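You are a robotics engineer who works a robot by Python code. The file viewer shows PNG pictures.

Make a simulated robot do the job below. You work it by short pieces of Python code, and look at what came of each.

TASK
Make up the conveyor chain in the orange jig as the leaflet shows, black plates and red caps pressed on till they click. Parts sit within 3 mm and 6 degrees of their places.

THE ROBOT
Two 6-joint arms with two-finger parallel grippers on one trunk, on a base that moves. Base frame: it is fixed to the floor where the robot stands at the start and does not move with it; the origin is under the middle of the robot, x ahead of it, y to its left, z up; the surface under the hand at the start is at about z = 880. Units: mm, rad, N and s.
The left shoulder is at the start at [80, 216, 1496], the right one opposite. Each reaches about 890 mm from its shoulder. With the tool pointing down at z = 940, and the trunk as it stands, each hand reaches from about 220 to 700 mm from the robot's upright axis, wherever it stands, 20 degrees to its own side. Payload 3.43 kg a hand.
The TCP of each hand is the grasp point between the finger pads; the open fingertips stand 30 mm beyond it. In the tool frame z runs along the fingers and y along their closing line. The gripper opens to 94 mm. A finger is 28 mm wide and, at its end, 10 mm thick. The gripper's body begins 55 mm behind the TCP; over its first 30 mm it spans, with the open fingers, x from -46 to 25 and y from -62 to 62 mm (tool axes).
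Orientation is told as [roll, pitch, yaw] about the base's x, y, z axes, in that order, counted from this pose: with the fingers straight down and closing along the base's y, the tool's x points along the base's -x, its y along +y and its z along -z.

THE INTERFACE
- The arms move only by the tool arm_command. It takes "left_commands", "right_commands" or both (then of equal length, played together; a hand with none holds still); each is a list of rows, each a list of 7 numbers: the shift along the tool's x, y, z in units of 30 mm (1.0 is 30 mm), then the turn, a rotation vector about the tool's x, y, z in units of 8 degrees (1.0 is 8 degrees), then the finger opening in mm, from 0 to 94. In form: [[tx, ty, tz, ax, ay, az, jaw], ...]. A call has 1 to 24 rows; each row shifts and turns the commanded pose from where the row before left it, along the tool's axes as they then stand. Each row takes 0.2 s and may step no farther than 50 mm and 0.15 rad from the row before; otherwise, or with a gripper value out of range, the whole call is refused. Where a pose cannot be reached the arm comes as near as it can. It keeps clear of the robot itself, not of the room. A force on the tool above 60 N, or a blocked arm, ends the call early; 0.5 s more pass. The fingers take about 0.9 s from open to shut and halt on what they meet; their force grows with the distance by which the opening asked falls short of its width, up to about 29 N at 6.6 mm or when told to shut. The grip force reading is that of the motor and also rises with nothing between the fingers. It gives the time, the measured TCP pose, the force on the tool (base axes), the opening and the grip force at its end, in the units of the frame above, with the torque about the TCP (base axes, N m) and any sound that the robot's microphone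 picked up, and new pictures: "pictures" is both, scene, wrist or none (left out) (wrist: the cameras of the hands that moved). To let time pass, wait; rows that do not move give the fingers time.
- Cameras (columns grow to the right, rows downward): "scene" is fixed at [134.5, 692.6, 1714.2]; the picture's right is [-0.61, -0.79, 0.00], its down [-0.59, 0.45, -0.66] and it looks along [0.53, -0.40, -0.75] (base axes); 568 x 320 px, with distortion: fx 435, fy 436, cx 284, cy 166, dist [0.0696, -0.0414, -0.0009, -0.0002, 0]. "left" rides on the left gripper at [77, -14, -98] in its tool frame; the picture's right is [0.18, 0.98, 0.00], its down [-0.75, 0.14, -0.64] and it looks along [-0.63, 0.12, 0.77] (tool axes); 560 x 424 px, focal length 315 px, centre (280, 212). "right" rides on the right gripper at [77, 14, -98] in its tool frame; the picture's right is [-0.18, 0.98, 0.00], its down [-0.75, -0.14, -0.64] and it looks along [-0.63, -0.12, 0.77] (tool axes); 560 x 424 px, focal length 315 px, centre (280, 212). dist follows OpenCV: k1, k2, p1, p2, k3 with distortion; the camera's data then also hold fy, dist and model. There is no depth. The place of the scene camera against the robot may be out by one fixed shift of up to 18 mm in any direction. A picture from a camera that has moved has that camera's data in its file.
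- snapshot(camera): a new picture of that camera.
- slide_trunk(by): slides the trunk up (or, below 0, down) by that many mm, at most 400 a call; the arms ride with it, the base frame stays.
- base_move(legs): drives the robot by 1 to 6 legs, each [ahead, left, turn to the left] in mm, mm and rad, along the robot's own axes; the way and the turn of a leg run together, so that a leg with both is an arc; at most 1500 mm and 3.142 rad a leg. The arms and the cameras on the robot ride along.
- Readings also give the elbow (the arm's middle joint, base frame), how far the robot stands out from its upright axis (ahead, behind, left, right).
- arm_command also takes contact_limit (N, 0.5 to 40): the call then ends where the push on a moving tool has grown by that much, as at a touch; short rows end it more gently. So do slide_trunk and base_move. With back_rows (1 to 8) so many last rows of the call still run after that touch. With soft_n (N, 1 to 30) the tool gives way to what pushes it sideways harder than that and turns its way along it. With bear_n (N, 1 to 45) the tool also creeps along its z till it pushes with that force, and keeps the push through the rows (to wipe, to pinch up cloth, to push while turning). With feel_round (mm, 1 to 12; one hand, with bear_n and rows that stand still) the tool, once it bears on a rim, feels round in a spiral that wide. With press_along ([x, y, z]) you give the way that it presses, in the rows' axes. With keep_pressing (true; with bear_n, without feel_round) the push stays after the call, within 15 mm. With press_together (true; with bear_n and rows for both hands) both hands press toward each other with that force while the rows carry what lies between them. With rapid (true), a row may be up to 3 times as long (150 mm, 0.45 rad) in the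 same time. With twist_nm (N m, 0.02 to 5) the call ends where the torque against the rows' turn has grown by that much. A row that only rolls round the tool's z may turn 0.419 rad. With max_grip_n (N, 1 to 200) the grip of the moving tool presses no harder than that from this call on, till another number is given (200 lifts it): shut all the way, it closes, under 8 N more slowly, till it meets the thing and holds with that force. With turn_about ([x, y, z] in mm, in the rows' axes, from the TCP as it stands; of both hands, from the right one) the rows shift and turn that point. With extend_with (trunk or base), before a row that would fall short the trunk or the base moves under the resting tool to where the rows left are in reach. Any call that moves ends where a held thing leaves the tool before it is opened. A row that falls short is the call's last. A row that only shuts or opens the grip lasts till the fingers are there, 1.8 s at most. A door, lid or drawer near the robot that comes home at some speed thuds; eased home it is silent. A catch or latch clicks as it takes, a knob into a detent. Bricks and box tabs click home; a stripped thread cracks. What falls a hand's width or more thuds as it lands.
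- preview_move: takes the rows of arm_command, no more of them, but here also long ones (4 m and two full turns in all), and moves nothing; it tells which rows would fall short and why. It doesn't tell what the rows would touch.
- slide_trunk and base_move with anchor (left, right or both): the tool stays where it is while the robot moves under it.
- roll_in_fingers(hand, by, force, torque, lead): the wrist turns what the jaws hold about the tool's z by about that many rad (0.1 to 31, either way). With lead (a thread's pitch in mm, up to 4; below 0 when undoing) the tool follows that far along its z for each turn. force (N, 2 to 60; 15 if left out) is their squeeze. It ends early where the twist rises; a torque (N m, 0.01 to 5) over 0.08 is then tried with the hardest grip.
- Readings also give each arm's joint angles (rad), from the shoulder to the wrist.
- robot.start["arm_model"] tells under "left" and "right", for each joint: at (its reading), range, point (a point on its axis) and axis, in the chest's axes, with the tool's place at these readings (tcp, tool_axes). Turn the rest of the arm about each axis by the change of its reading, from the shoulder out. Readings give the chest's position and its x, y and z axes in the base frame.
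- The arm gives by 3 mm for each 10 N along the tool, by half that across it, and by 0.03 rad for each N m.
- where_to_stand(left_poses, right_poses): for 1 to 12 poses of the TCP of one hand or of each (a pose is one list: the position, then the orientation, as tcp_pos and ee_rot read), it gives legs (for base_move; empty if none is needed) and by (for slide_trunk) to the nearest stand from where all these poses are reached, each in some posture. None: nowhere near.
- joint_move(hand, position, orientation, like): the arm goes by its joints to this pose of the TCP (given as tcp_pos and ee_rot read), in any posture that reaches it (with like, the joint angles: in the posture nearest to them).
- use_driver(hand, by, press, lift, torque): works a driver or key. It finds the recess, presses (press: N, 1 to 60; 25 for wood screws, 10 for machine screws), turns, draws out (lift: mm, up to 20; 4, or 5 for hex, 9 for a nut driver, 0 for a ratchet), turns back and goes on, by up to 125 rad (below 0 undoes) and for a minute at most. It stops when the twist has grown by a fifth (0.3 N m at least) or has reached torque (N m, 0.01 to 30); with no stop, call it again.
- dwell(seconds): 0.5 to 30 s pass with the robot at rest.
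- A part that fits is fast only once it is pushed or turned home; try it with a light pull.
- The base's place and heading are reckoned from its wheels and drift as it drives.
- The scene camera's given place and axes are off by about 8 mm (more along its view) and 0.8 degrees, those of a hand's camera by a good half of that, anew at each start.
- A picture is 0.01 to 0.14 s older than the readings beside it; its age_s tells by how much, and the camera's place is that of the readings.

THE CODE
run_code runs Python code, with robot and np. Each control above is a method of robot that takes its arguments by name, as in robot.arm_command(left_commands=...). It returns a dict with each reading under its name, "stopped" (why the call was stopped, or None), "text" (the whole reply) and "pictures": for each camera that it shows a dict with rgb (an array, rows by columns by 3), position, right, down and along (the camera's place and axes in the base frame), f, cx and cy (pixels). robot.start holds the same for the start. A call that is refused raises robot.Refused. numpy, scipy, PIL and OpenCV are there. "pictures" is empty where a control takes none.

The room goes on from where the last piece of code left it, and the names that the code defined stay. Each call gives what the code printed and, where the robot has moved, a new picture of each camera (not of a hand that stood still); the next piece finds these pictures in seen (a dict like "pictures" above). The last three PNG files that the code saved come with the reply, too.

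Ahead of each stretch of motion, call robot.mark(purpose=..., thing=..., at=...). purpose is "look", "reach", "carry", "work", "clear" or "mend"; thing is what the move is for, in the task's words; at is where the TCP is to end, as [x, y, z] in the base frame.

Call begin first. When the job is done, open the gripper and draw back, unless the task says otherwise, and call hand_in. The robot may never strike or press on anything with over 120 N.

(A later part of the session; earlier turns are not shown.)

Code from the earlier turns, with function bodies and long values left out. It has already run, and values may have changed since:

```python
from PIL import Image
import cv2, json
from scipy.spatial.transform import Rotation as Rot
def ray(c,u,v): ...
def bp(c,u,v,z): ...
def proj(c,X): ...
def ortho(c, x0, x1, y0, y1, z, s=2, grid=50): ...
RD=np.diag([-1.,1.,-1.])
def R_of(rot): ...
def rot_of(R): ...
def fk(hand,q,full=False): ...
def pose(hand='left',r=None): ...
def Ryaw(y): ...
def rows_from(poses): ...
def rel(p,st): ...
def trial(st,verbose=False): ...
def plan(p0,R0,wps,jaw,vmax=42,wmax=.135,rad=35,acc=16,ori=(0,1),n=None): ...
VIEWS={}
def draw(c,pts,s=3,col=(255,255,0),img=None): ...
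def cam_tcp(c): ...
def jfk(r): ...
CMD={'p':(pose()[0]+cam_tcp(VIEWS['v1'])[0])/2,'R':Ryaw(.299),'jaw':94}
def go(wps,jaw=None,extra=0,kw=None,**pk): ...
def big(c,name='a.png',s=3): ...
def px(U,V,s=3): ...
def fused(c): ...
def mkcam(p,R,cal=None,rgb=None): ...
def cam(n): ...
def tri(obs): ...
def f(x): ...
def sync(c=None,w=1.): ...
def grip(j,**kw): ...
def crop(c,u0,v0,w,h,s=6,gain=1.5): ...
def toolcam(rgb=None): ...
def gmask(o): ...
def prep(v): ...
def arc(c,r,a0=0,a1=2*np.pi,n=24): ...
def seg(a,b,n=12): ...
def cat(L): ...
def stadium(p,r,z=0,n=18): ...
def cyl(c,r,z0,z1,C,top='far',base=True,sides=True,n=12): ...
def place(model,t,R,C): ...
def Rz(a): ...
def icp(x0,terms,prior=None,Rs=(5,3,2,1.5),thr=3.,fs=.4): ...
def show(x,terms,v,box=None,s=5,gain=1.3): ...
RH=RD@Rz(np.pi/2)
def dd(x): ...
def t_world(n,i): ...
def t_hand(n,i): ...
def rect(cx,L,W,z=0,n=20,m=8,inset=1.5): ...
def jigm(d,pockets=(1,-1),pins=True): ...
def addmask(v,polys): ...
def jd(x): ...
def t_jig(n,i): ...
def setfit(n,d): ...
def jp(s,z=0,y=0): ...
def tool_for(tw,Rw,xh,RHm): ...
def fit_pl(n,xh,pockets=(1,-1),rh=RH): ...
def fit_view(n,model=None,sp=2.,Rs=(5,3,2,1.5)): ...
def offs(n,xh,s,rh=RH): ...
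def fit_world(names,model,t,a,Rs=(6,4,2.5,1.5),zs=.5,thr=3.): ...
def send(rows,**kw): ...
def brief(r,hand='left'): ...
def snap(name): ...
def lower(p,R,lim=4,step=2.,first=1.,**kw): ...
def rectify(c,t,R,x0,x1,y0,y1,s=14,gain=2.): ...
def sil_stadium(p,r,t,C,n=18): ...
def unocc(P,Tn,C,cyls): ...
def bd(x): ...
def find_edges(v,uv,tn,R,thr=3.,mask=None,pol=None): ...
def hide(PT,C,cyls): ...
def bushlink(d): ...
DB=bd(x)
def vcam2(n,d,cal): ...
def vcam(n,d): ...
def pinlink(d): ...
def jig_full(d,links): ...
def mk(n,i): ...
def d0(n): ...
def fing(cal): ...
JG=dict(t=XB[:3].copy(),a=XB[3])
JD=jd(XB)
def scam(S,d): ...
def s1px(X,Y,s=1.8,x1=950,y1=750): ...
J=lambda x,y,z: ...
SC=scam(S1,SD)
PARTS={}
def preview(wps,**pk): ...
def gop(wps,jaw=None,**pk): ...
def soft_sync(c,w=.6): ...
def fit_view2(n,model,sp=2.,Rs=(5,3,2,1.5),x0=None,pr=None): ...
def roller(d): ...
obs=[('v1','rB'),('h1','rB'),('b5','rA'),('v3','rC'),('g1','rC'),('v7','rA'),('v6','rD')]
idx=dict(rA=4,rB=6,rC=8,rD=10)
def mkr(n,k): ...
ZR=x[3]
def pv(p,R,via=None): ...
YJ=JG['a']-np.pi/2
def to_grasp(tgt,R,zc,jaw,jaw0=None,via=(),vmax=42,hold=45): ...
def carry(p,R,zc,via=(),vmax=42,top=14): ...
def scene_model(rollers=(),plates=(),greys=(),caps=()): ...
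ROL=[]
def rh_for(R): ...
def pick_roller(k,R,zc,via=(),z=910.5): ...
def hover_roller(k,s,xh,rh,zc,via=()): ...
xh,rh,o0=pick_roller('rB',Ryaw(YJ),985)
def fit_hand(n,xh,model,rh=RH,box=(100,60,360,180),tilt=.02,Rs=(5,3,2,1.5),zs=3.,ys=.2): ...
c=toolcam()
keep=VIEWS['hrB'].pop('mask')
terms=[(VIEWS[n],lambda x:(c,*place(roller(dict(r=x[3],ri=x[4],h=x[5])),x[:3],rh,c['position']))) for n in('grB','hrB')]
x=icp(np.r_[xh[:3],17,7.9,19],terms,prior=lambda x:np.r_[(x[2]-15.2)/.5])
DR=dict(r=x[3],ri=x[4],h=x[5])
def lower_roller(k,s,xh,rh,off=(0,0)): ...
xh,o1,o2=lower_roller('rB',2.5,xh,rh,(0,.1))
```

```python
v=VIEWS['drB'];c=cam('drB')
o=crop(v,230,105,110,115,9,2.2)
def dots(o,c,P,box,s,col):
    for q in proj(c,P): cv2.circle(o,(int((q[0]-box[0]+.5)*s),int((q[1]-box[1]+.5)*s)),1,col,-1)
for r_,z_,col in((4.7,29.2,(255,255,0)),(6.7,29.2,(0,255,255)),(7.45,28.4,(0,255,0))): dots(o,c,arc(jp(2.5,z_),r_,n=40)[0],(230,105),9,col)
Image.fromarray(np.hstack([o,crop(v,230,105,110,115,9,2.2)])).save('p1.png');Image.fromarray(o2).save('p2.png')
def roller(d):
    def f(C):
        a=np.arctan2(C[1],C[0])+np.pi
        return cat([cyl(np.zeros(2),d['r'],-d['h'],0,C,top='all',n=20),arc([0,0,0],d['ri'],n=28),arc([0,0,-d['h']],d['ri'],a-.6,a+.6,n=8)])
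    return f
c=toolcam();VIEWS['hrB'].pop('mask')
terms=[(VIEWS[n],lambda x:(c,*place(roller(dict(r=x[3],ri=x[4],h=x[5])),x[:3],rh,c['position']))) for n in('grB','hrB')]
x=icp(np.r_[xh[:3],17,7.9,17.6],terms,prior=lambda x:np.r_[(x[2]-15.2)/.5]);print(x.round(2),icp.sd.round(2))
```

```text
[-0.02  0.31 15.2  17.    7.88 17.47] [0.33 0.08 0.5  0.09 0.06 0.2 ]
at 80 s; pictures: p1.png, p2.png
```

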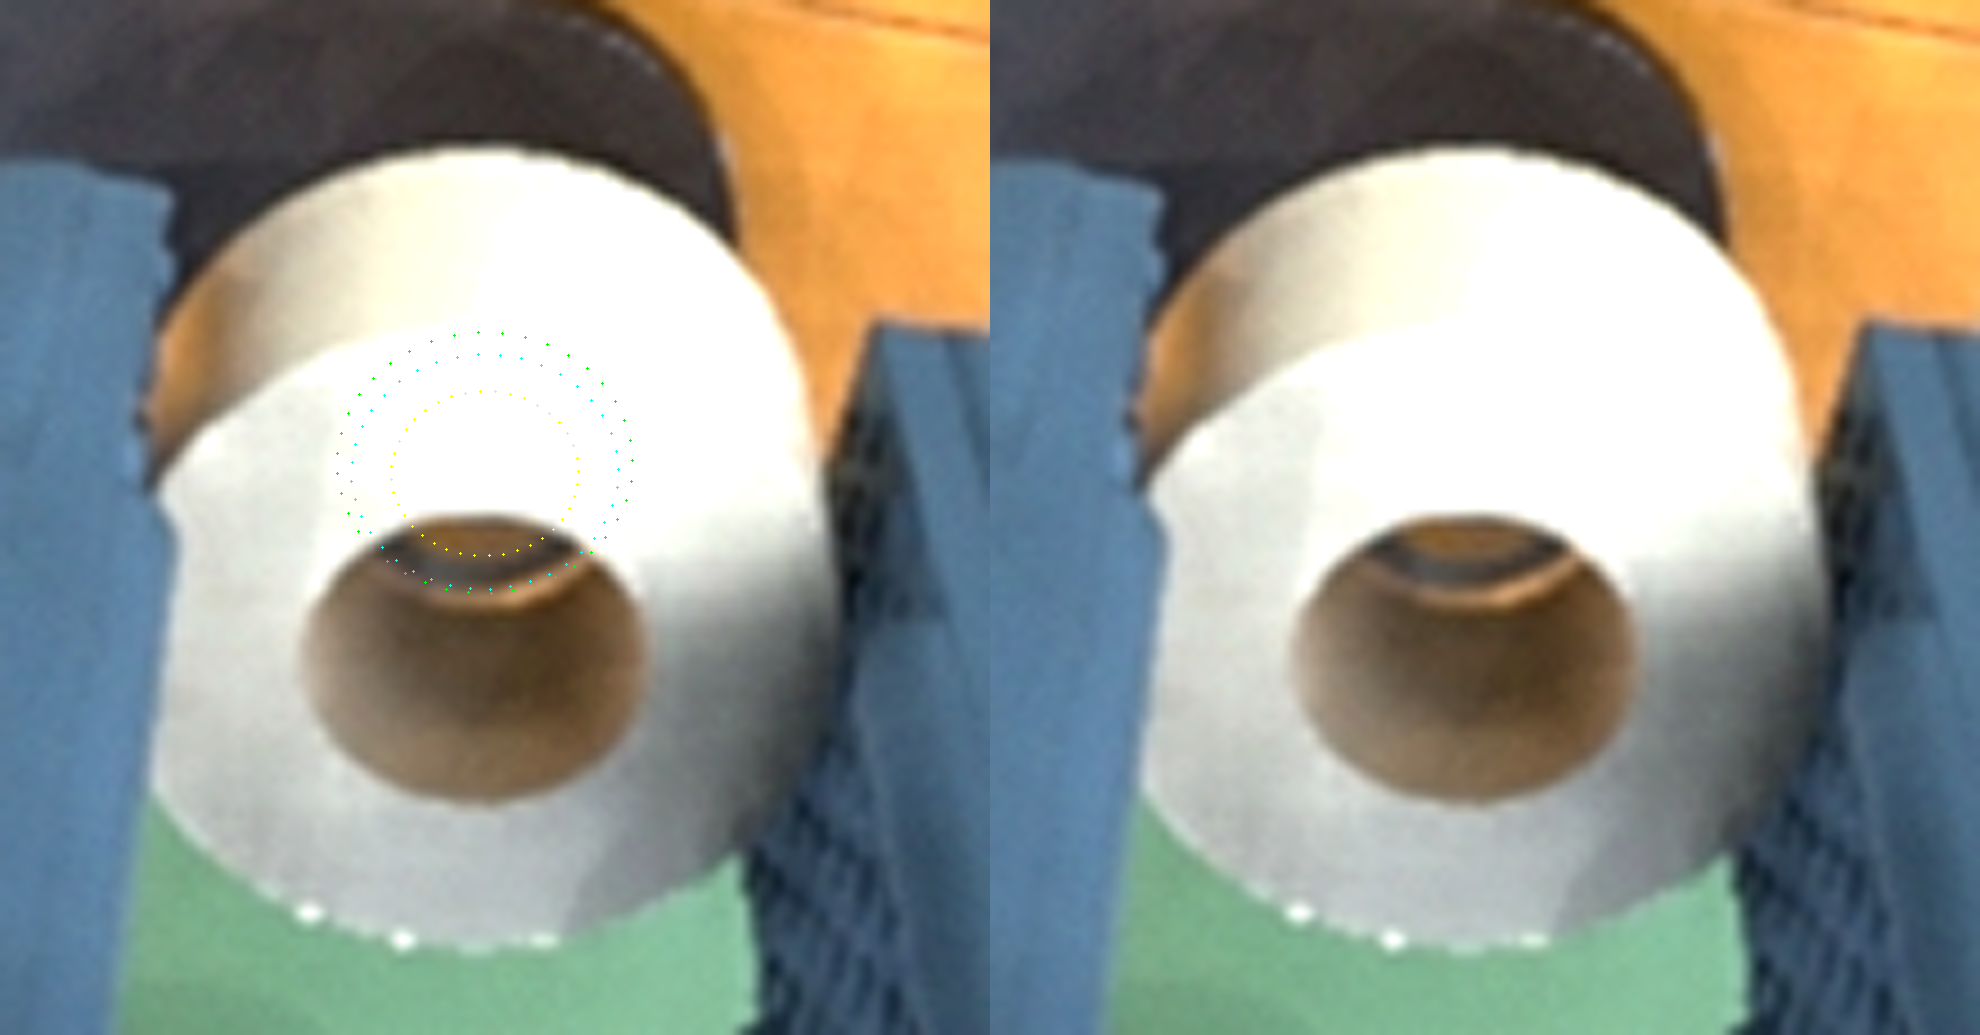

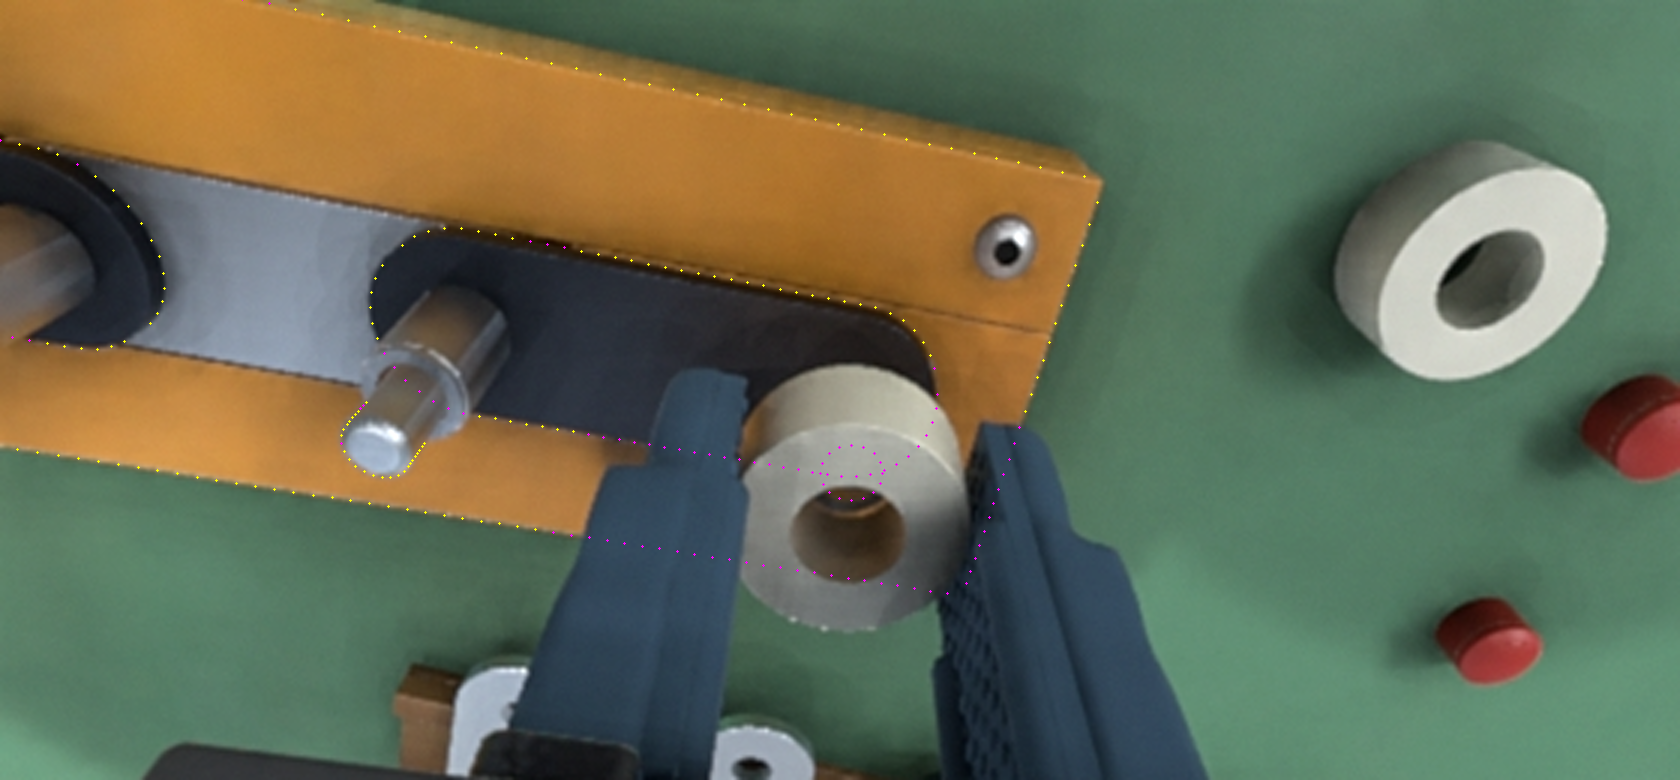

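```python
DR=dict(r=17.,ri=7.88,h=17.5)
r=send([[.35/30,.15/30,0,0,0,0,0],[.35/30,.15/30,0,0,0,0,0]]+[[0,0,0,0,0,0,0]]*11,bear_n=7);CMD['p']=(pose()[0]+jfk(r)[0])/2
def check(n,s,xh,rh,model,sm,**kw):
    c=snap(n);xh,o1=fit_hand(n,xh,model,rh=rh,**kw);o2=fit_view(n,sm);offs(n,xh,s,rh);return xh,o1,o2
RK=dict(box=(200,100,160,150),zs=.4,tilt=.01,ys=.001,Rs=(3,2,1.5))
xh,o1,o2=check('erB',2.5,xh,rh,roller(DR),scene_model(ROL),**RK);Image.fromarray(o1).save('p1.png')
```

```text
t 82.7 stop None pos [545.1, 311.1, 934.8] rot [-0.002, 0.001, 0.308] F [-0.6, -0.6, 5.6] T [-0.07, 0.05, -0.04] open 32.6 grip 29.5 chest z 1496.1
   erB fused [544.4 310.7 934.9] [-0.0016  0.0011  0.3089] -cmd [-0.1  0.4 -0.4] -raw [-0.7 -0.4  0.1]
in hand [0.178, 0.409, 15.091, 0.006, -0.005, 0.0] [0.162 0.096 0.288 0.007 0.005 0.001]
view corr [-0.5772  1.3744 -0.3884 -0.0006 -0.0004 -0.    ] [0.0744 0.071  0.1296 0.0011 0.0014 0.0009]
part in jig frame [ 0.25 -0.05 23.87] [-0.0039  0.0087 -0.001 ]
at 83 s; pictures: scene, left, p1.png
```

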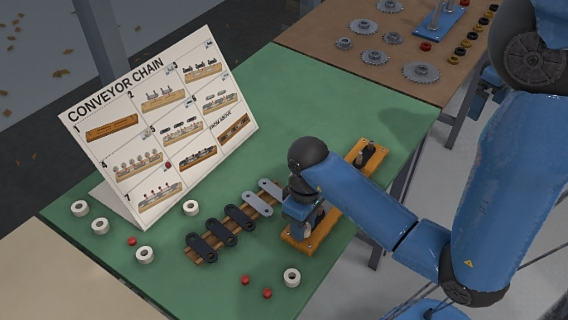

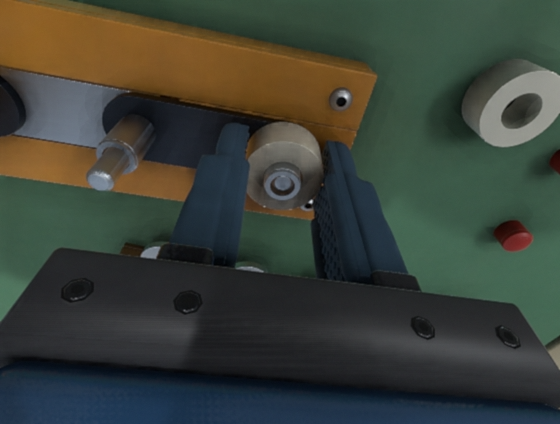

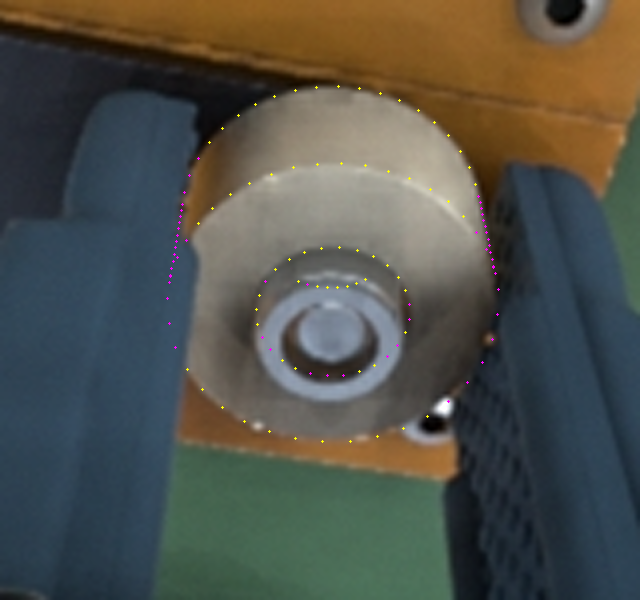

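```python
def release(thing,jaw,zc):
    robot.mark(purpose='clear',thing=thing,at=[float(CMD['p'][0]),float(CMD['p'][1]),zc]);return grip(jaw)
def pick_roller(k,R,zc,via=(),z=910.5,zt=895.3):
    t=np.r_[PARTS[k][:2]-R[:2,2]*22,z]
    robot.mark(purpose='reach',thing='roller',at=[float(a) for a in t])
    to_grasp(t,R,zc,52,via=via)
    r=grip(0);assert 30<r['left_opening']<36
    c=snap('g'+k);p,Q=fused(c);rh=rh_for(CMD['R'])
    x0=np.r_[Q.T@(np.r_[PARTS[k][:2],zt]-p),0,0,0];x0[1]=.3
    xh,o=fit_hand('g'+k,x0,roller(DR),rh=rh,box=(200,100,160,150),zs=1,tilt=.005,ys=.001,Rs=(7,5,3,2,1.5));soft_sync(c,.4)
    return xh,rh,o
def hover_roller(k,s,xh,rh,zc,via=(),vmax=42):
    top=(44 if abs(s)<2 else 29.2)+18.7+(5 if abs(s)<2 else 7)
    R=Rz(JG['a'])@rh.T;p=jp(s,top)-R@xh[:3]
    robot.mark(purpose='carry',thing='roller',at=[float(a) for a in jp(s,23.6)-R@xh[:3]])
    carry(p,R,zc,via=via,vmax=vmax)
    return check('h'+k,s,xh,rh,roller(DR),scene_model(ROL),**dict(RK,zs=1))
def lower_roller(k,s,xh,rh,off=(0,0),lim=14):
    soft_sync(VIEWS['h'+k],.7)
    R=Rz(JG['a'])@rh.T;p=jp(s,22.8,off[1])+Rz(JG['a'])@[off[0],0,0]-R@xh[:3]
    r=lower(p,R,lim,step=4,first=2.5)
    return check('d'+k,s,xh,rh,roller(DR),scene_model(ROL),**RK)
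release('roller',48,975);c=snap('rel1');ROL.append(2.5)
o0=crop(c,200,100,160,150,4,1.3)
RT=Rz(YJ)@Rot.from_rotvec([0,.08,0]).as_matrix()@RD
xh,rh,o1=pick_roller('rA',RT,975,z=911)
xh,o1,o2=hover_roller('rA',-2.5,xh,rh,988,via=[[530,300,988]],vmax=46)
Image.fromarray(np.hstack([o0,o1])).save('p1.png');Image.fromarray(o2).save('p2.png')
```

```text
t 83.9 stop None pos [545.3, 311.1, 934.5] rot [-0.002, 0.002, 0.308] F [0.2, 0.2, 0.4] T [0.01, -0.02, 0.02] open 47.6 grip 0.0 chest z 1496.0
   rel1 fused [544.7 310.5 934.6] [-0.0016  0.0016  0.3082] -cmd [ 0.2  0.2 -0.7] -raw [-0.4 -0.6 -0.2]
t 86.0 stop None pos [478.9, 394.8, 911.2] rot [0.002, 0.078, 0.308] F [-0.8, 1.1, 3.6] T [-0.08, -0.06, 0.02] open 51.5 grip 0.1 chest z 1496.2
t 86.9 stop None pos [479.2, 394.4, 911.3] rot [0.001, 0.082, 0.307] F [-1.1, -1.2, 7.2] T [-0.02, -0.08, -0.05] open 32.5 grip 28.9 chest z 1495.2
   grA fused [479.8 394.2 911. ] [0.0008 0.0812 0.3075] -cmd [-0.1  0.7  0. ] -raw [-0.6 -0.1  0.6]
in hand [0.121, 0.373, 15.671, 0.001, 0.005, 0.0] [0.181 0.077 0.311 0.004 0.004 0.001]
t 90.4 stop None pos [639.9, 9.5, 962.4] rot [0.003, 0.08, 0.309] F [-0.5, 0.1, 0.7] T [0.01, 0.03, -0.02] open 32.5 grip 29.0 chest z 1494.5
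   hrA fused [640.8   9.1 962.6] [0.0024 0.08   0.3089] -cmd [-1.5  0.6 -3.5] -raw [-2.1  0.1 -3.1]
in hand [0.44, 0.229, 15.035, 0.0, 0.008, 0.0] [0.19  0.081 0.331 0.006 0.005 0.001]
view corr [-0.3019 -0.4713 -0.2421  0.     -0.0011 -0.0004] [0.101  0.1102 0.1723 0.0013 0.0014 0.0007]
part in jig frame [ 0.56  1.88 51.85] [ 0.0073 -0.002  -0.0015]
at 90 s; pictures: scene, left, p1.png, p2.png
```

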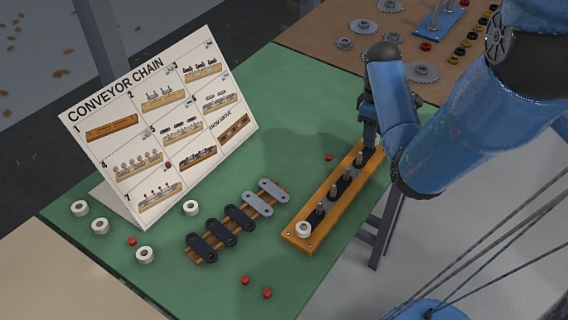

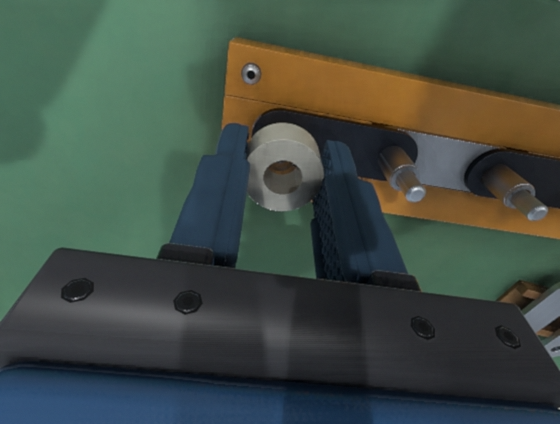

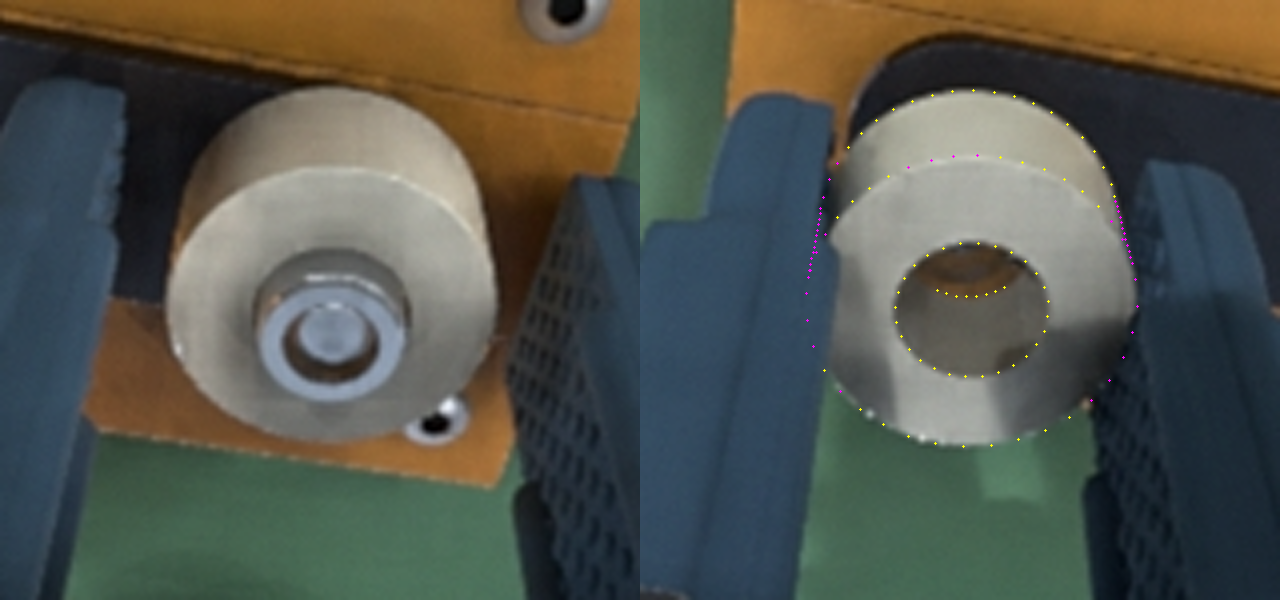

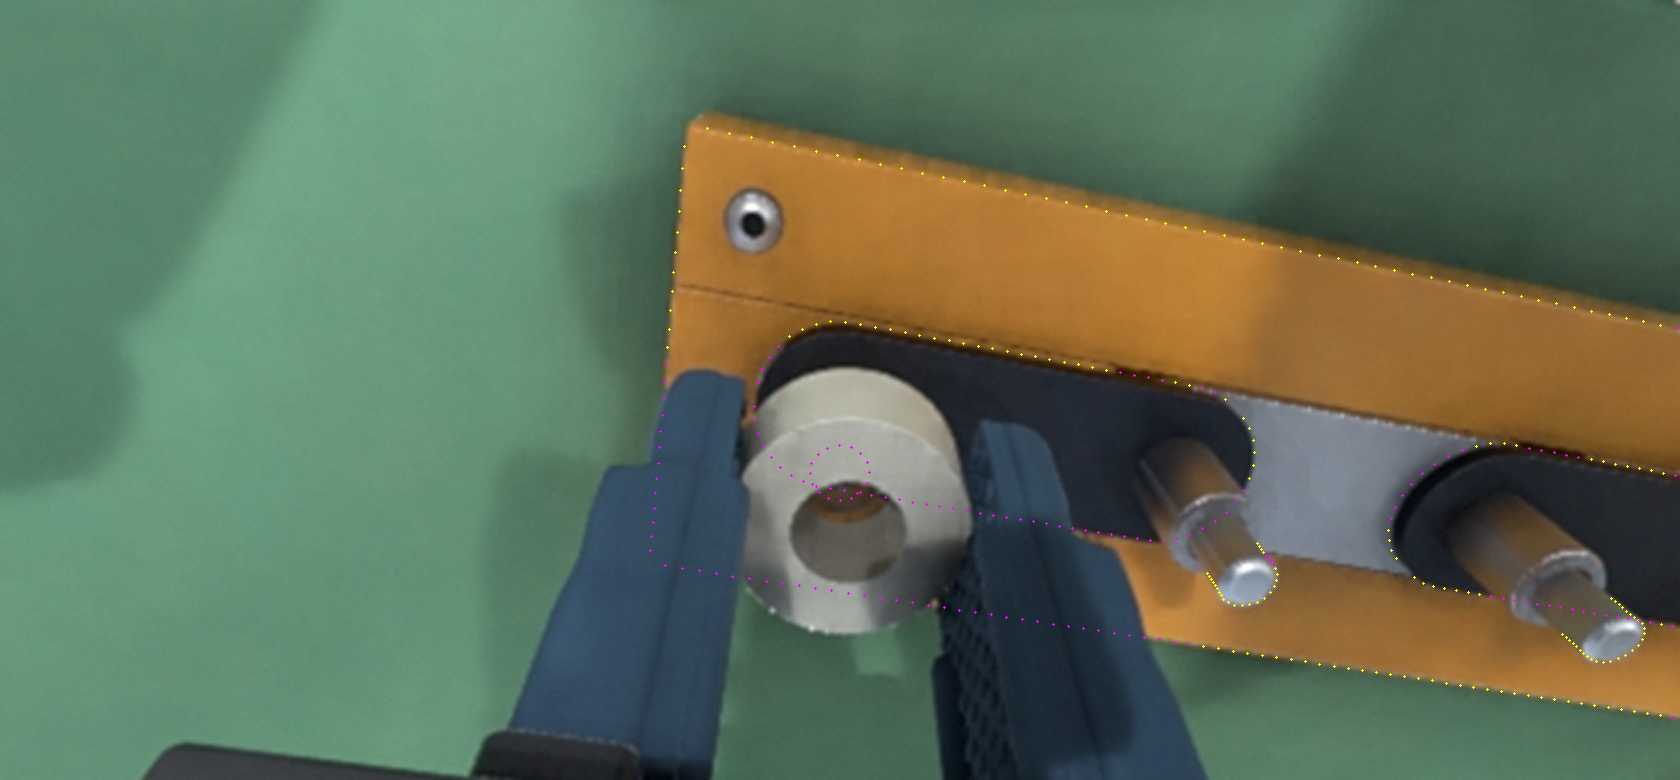

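```python
xh,o1,o2=lower_roller('rA',-2.5,xh,rh,(0,0.1));Image.fromarray(o1).save('p1.png')
```

```text
t 92.2 stop None pos [643.0, 9.8, 934.6] rot [0.002, 0.08, 0.309] F [-2.7, -0.8, 5.5] T [-0.02, -0.02, 0.02] open 32.5 grip 29.1 chest z 1494.6
   drA fused [643.2   9.6 934.3] [0.0026 0.0788 0.3095] -cmd [0.9 1.  1. ] -raw [-1.   0.5 -1.2]
in hand [0.422, 0.137, 15.148, -0.007, 0.002, -0.0] [0.165 0.105 0.292 0.007 0.005 0.001]
view corr [-0.6488 -1.1965  0.7347  0.0005 -0.0011 -0.0002] [0.0689 0.0884 0.1401 0.0013 0.0014 0.0008]
part in jig frame [-0.33 -0.13 24.44] [-0.0007 -0.0099 -0.0014]
at 92 s; pictures: scene, left, p1.png
```

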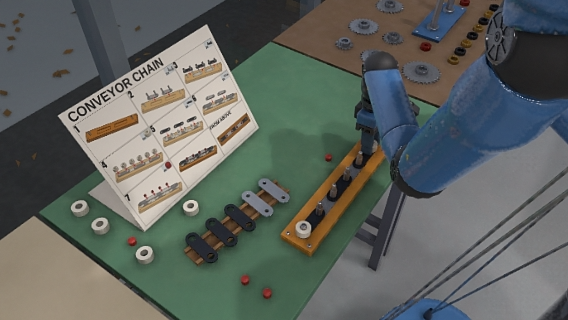

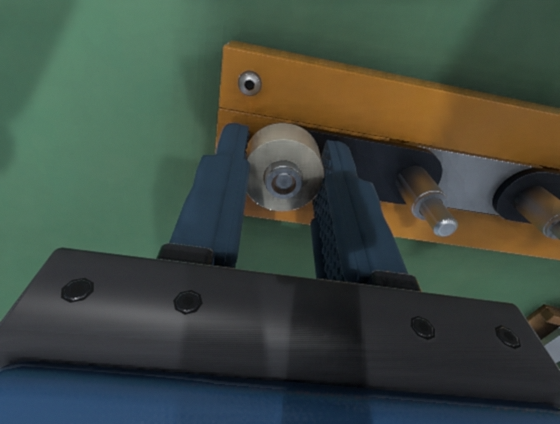

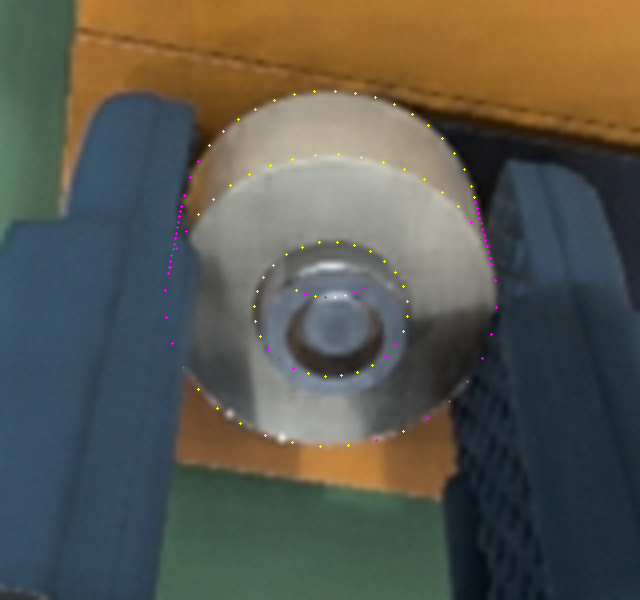

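```python
release('roller',48,985);ROL.append(-2.5)
xh,rh,o0=pick_roller('rC',Ryaw(YJ),990,z=913.5,zt=895.8)
xh,o1,o2=hover_roller('rC',-1.5,xh,rh,992,vmax=46)
Image.fromarray(o2).save('p2.png')
```

```text
t 93.8 stop None pos [643.2, 9.6, 934.5] rot [0.003, 0.079, 0.309] F [0.3, -0.2, 0.1] T [0.02, 0.0, 0.0] open 47.5 grip 0.1 chest z 1494.5
t 97.8 stop None pos [760.3, 470.3, 912.6] rot [0.0, 0.0, 0.311] F [-0.5, 0.4, 0.2] T [-0.01, -0.01, -0.02] open 51.6 grip 0.1 chest z 1494.5
t 99.0 stop None pos [760.7, 470.1, 912.1] rot [0.0, 0.002, 0.311] F [-0.5, -0.1, 0.0] T [-0.01, 0.0, -0.01] open 32.7 grip 28.5 chest z 1494.5
   grC fused [760.9 470.3 912.4] [0.0014 0.0013 0.3118] -cmd [ 1.7 -0.2 -1.1] -raw [-0.2 -0.7 -3.4]
in hand [0.804, 0.364, 17.271, 0.002, 0.001, -0.0] [0.177 0.079 0.325 0.004 0.004 0.001]
t 102.4 stop None pos [623.3, 69.0, 980.8] rot [0.0, 0.002, 0.311] F [0.5, 0.2, -0.1] T [-0.01, -0.02, -0.02] open 32.7 grip 28.7 chest z 1494.5
   hrC fused [623.2  69.5 980. ] [0.0015 0.001  0.3129] -cmd [ 1.   0.5 -0.5] -raw [-0.2 -0.  -3.1]
in hand [0.955, 0.248, 17.041, 0.004, -0.007, 0.0] [0.19  0.083 0.339 0.007 0.005 0.001]
view corr [-0.8193 -0.6555  0.395   0.0002  0.     -0.0011] [0.1018 0.1268 0.1016 0.001  0.0012 0.0005]
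part in jig frame [-0.31  0.07 67.83] [-0.0061  0.0025  0.0019]
at 102 s; pictures: scene, left, p2.png
```

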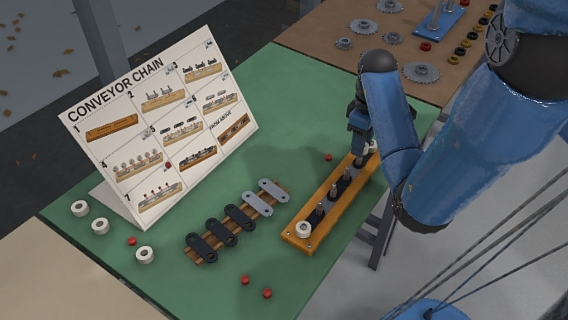

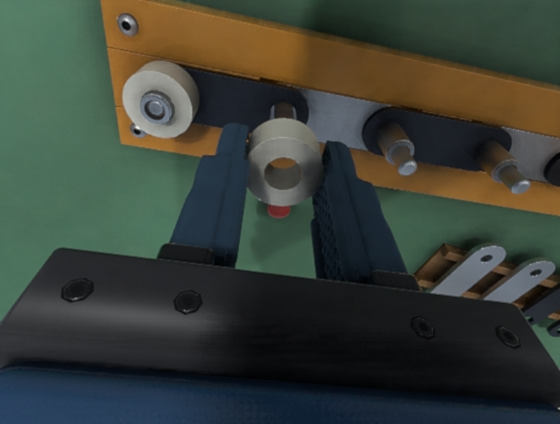

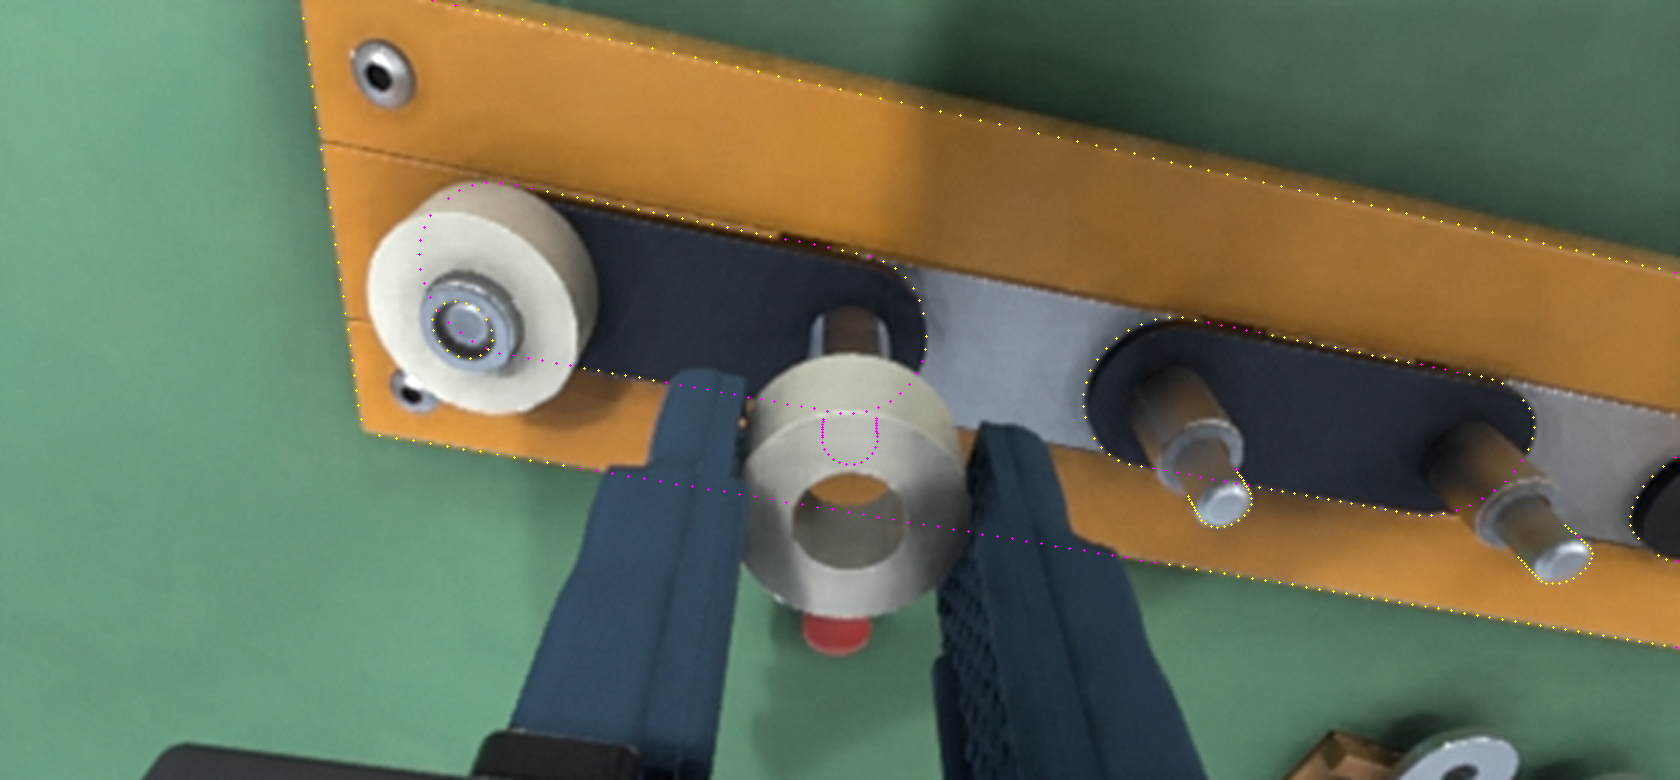

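```python
xh,o1,o2=lower_roller('rC',-1.5,xh,rh,(-.1,0.1))
```

```text
t 105.1 stop None pos [623.1, 71.6, 937.1] rot [0.0, 0.0, 0.311] F [-0.3, 2.3, 6.5] T [0.01, 0.04, 0.01] open 32.7 grip 29.2 chest z 1494.7
   drC fused [622.9  70.6 937. ] [ 0.0009 -0.0007  0.3123] -cmd [0.6 1.6 1.6] -raw [-0.5  1.  -1.1]
in hand [1.051, 0.12, 16.87, -0.0, -0.007, 0.0] [0.167 0.099 0.307 0.007 0.005 0.001]
view corr [-0.9588 -1.4176 -0.2313  0.0011 -0.0006  0.    ] [0.0586 0.0964 0.0862 0.001  0.0013 0.0006]
part in jig frame [ 0.05  0.44 24.33] [-0.0082 -0.0022  0.0024]
at 105 s; pictures: scene, left
```

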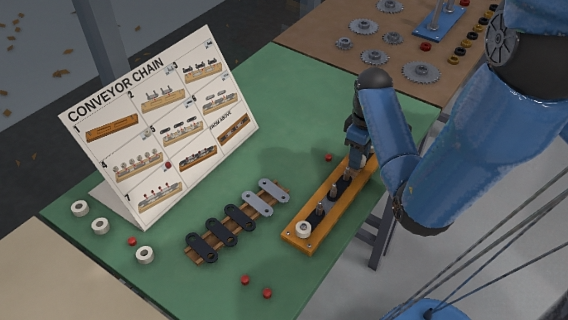

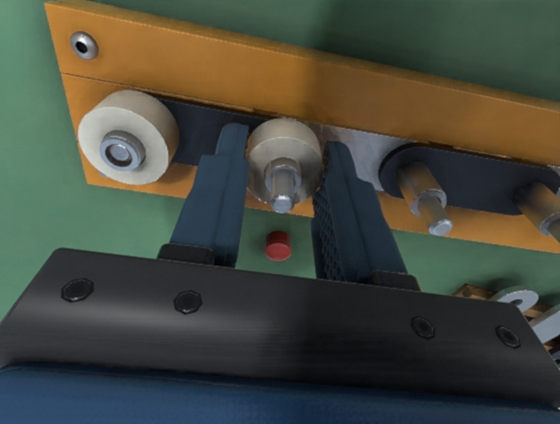

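```python
release('roller',48,985);ROL.append(-1.5)
xh,rh,o0=pick_roller('rD',Ryaw(YJ),990,z=913.5,zt=895.8)
xh,o1,o2=hover_roller('rD',-.5,xh,rh,992,vmax=46)
Image.fromarray(o2).save('p2.png');big(VIEWS['grD'],'p1.png',2)
```

```text
t 106.3 stop None pos [624.2, 68.6, 937.1] rot [0.0, 0.002, 0.311] F [0.0, -0.4, -0.1] T [0.0, -0.04, -0.01] open 47.7 grip 0.1 chest z 1494.5
t 110.9 stop None pos [705.3, 609.6, 913.5] rot [0.0, 0.002, 0.311] F [-0.6, -0.1, 0.0] T [0.0, 0.02, 0.03] open 51.5 grip 0.0 chest z 1494.5
t 111.6 stop None pos [705.7, 609.7, 913.8] rot [0.0, 0.002, 0.311] F [-0.2, 0.8, -1.1] T [0.01, -0.01, 0.02] open 32.7 grip 29.5 chest z 1494.5
   grD fused [706.  609.3 914. ] [0.0013 0.0012 0.3117] -cmd [0.  1.1 0.5] -raw [-1.   0.5 -2.3]
in hand [-1.649, 0.351, 17.876, 0.001, 0.001, -0.0] [0.19  0.083 0.328 0.004 0.004 0.001]
t 115.5 stop None pos [601.3, 129.2, 980.4] rot [0.0, 0.002, 0.311] F [0.3, -0.2, -1.3] T [-0.03, -0.01, 0.01] open 32.7 grip 28.5 chest z 1494.5
   hrD fused [600.8 129.6 980.4] [0.0016 0.0013 0.3123] -cmd [ 0.4  0.6 -0.7] -raw [-0.7  0.4 -3.2]
in hand [-1.776, 0.316, 17.793, -0.002, 0.006, -0.0] [0.226 0.087 0.372 0.007 0.006 0.001]
view corr [-0.3956 -0.0331 -0.3505  0.0003 -0.0007 -0.0004] [0.1067 0.1081 0.122  0.001  0.0013 0.0005]
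part in jig frame [ 0.52 -0.31 66.76] [ 0.0061 -0.0033  0.002 ]
at 115 s; pictures: scene, left, p2.png, p1.png
```

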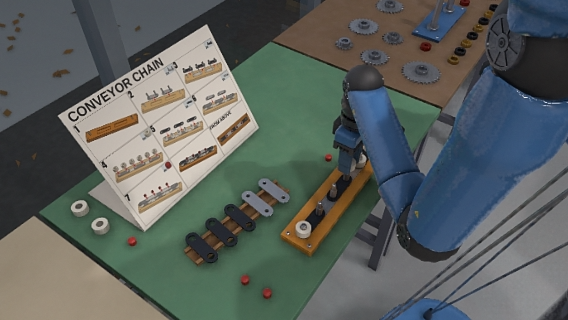

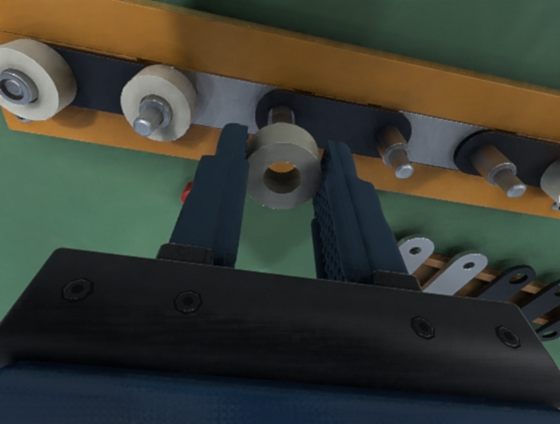

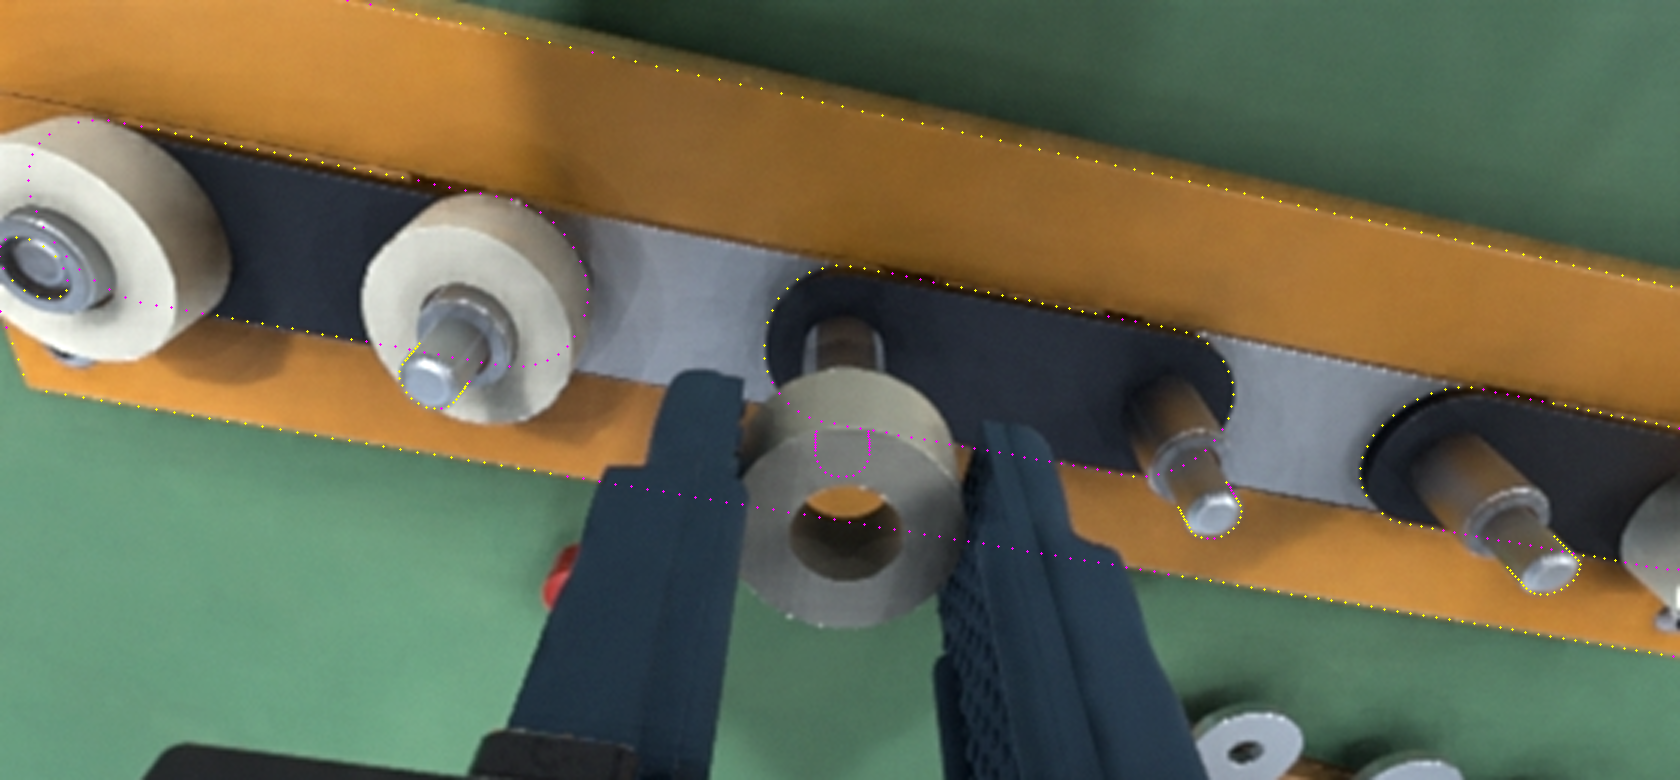

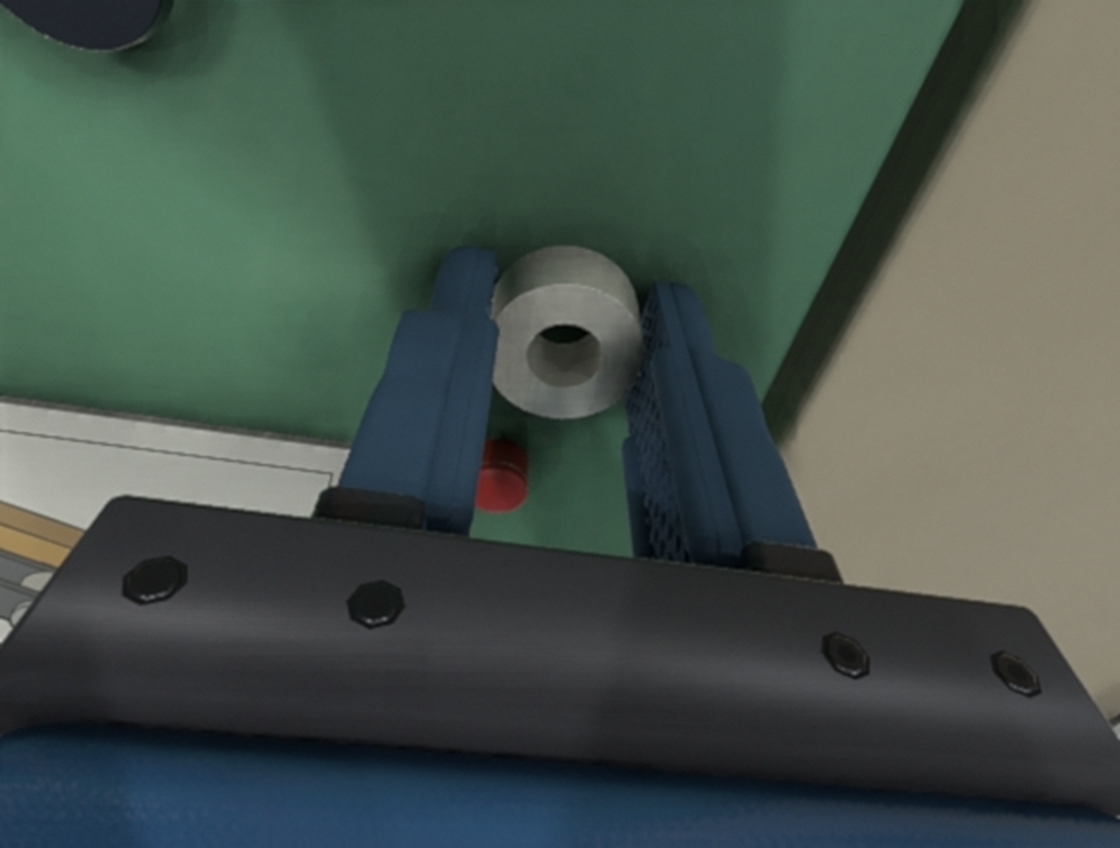

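```python
xh,o1,o2=lower_roller('rD',-.5,xh,rh,(-.1,0.05))
eu=Rz(YJ)[:,0];ev=Rz(YJ)[:,1]
def uv_(p): return np.array([p@eu,p@ev,p[2]]).round(1)
print('leg feet',uv_(bp(cam('pre'),358,44,0)),uv_(bp(cam('pre'),383,50,0)))
c=cam('v7')
for q in((10,110),(60,98),(0,415),(130,345),(198,220)):
    d=ray(c,*px(*q));e=d[:2]/np.linalg.norm(d[:2]);w=np.array([195,53])-c['position'][:2];print(q,'lat',e[0]*w[1]-e[1]*w[0],'z at closest',c['position'][2]+d[2]*(e@w)/np.linalg.norm(d[:2]))
print('table edge',uv_(bp(c,*px(390,200),877)),uv_(bp(c,*px(385,20),877)))
print('leaflet corner',uv_(bp(SC,144.2,230.8,877)),uv_(bp(cam('v6'),*px(1450,733),877)),[uv_(bp(SC,57.5,115.5,z)) for z in(1120,1135,1150)],uv_(bp(SC,87.8,192.5,877)))
for k in('rE','rF','cD','rD'): print(k,uv_(PARTS[k]))
```

```text
t 118.2 stop None pos [601.3, 127.7, 937.4] rot [0.0, 0.002, 0.311] F [-0.2, -0.6, 0.8] T [0.03, 0.0, 0.0] open 32.7 grip 29.1 chest z 1494.5
   drD fused [601.2 128.1 937.3] [0.0014 0.0013 0.3115] -cmd [ 0.9 -0.8  1.1] -raw [-0.2 -0.6 -2.1]
in hand [-1.675, 0.468, 17.739, -0.001, -0.001, 0.0] [0.189 0.108 0.331 0.007 0.007 0.001]
view corr [-1.0102  0.2107 -0.0035 -0.0002 -0.0003 -0.0003] [0.0544 0.0634 0.0926 0.0009 0.0012 0.0006]
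part in jig frame [-0.48  0.47 23.99] [-0.0001 -0.0018  0.0014]
leg feet [557.9 383.7   0. ] [560.4 468.9   0. ]
(10, 110) lat 172.9416679647375 z at closest 380.4576237503991
(60, 98) lat 170.9278899592559 z at closest 332.51924922521096
(0, 415) lat 40.223257545241665 z at closest 533.1961956426541
(130, 345) lat 31.58725554003263 z at closest 412.2189778087893
(198, 220) lat 73.25002432796595 z at closest 260.54304136798135
table edge [527.9 340.9 877. ] [528.  367.6 877. ]
leaflet corner [912.2 320.3 877. ] [923.3 318.5 877. ] [array([1086.9,  312.1, 1120. ]), array([1067.8,  319.6, 1135. ]), array([1048.7,  327.2, 1150. ])] [1102.8  321.   877. ]
rE [996.1 368.8 894.1]
rF [1072.9  363.8  894.1]
cD [911.6 355.3 888.2]
rD [857.8 363.9 896.6]
at 118 s; pictures: scene, left
```

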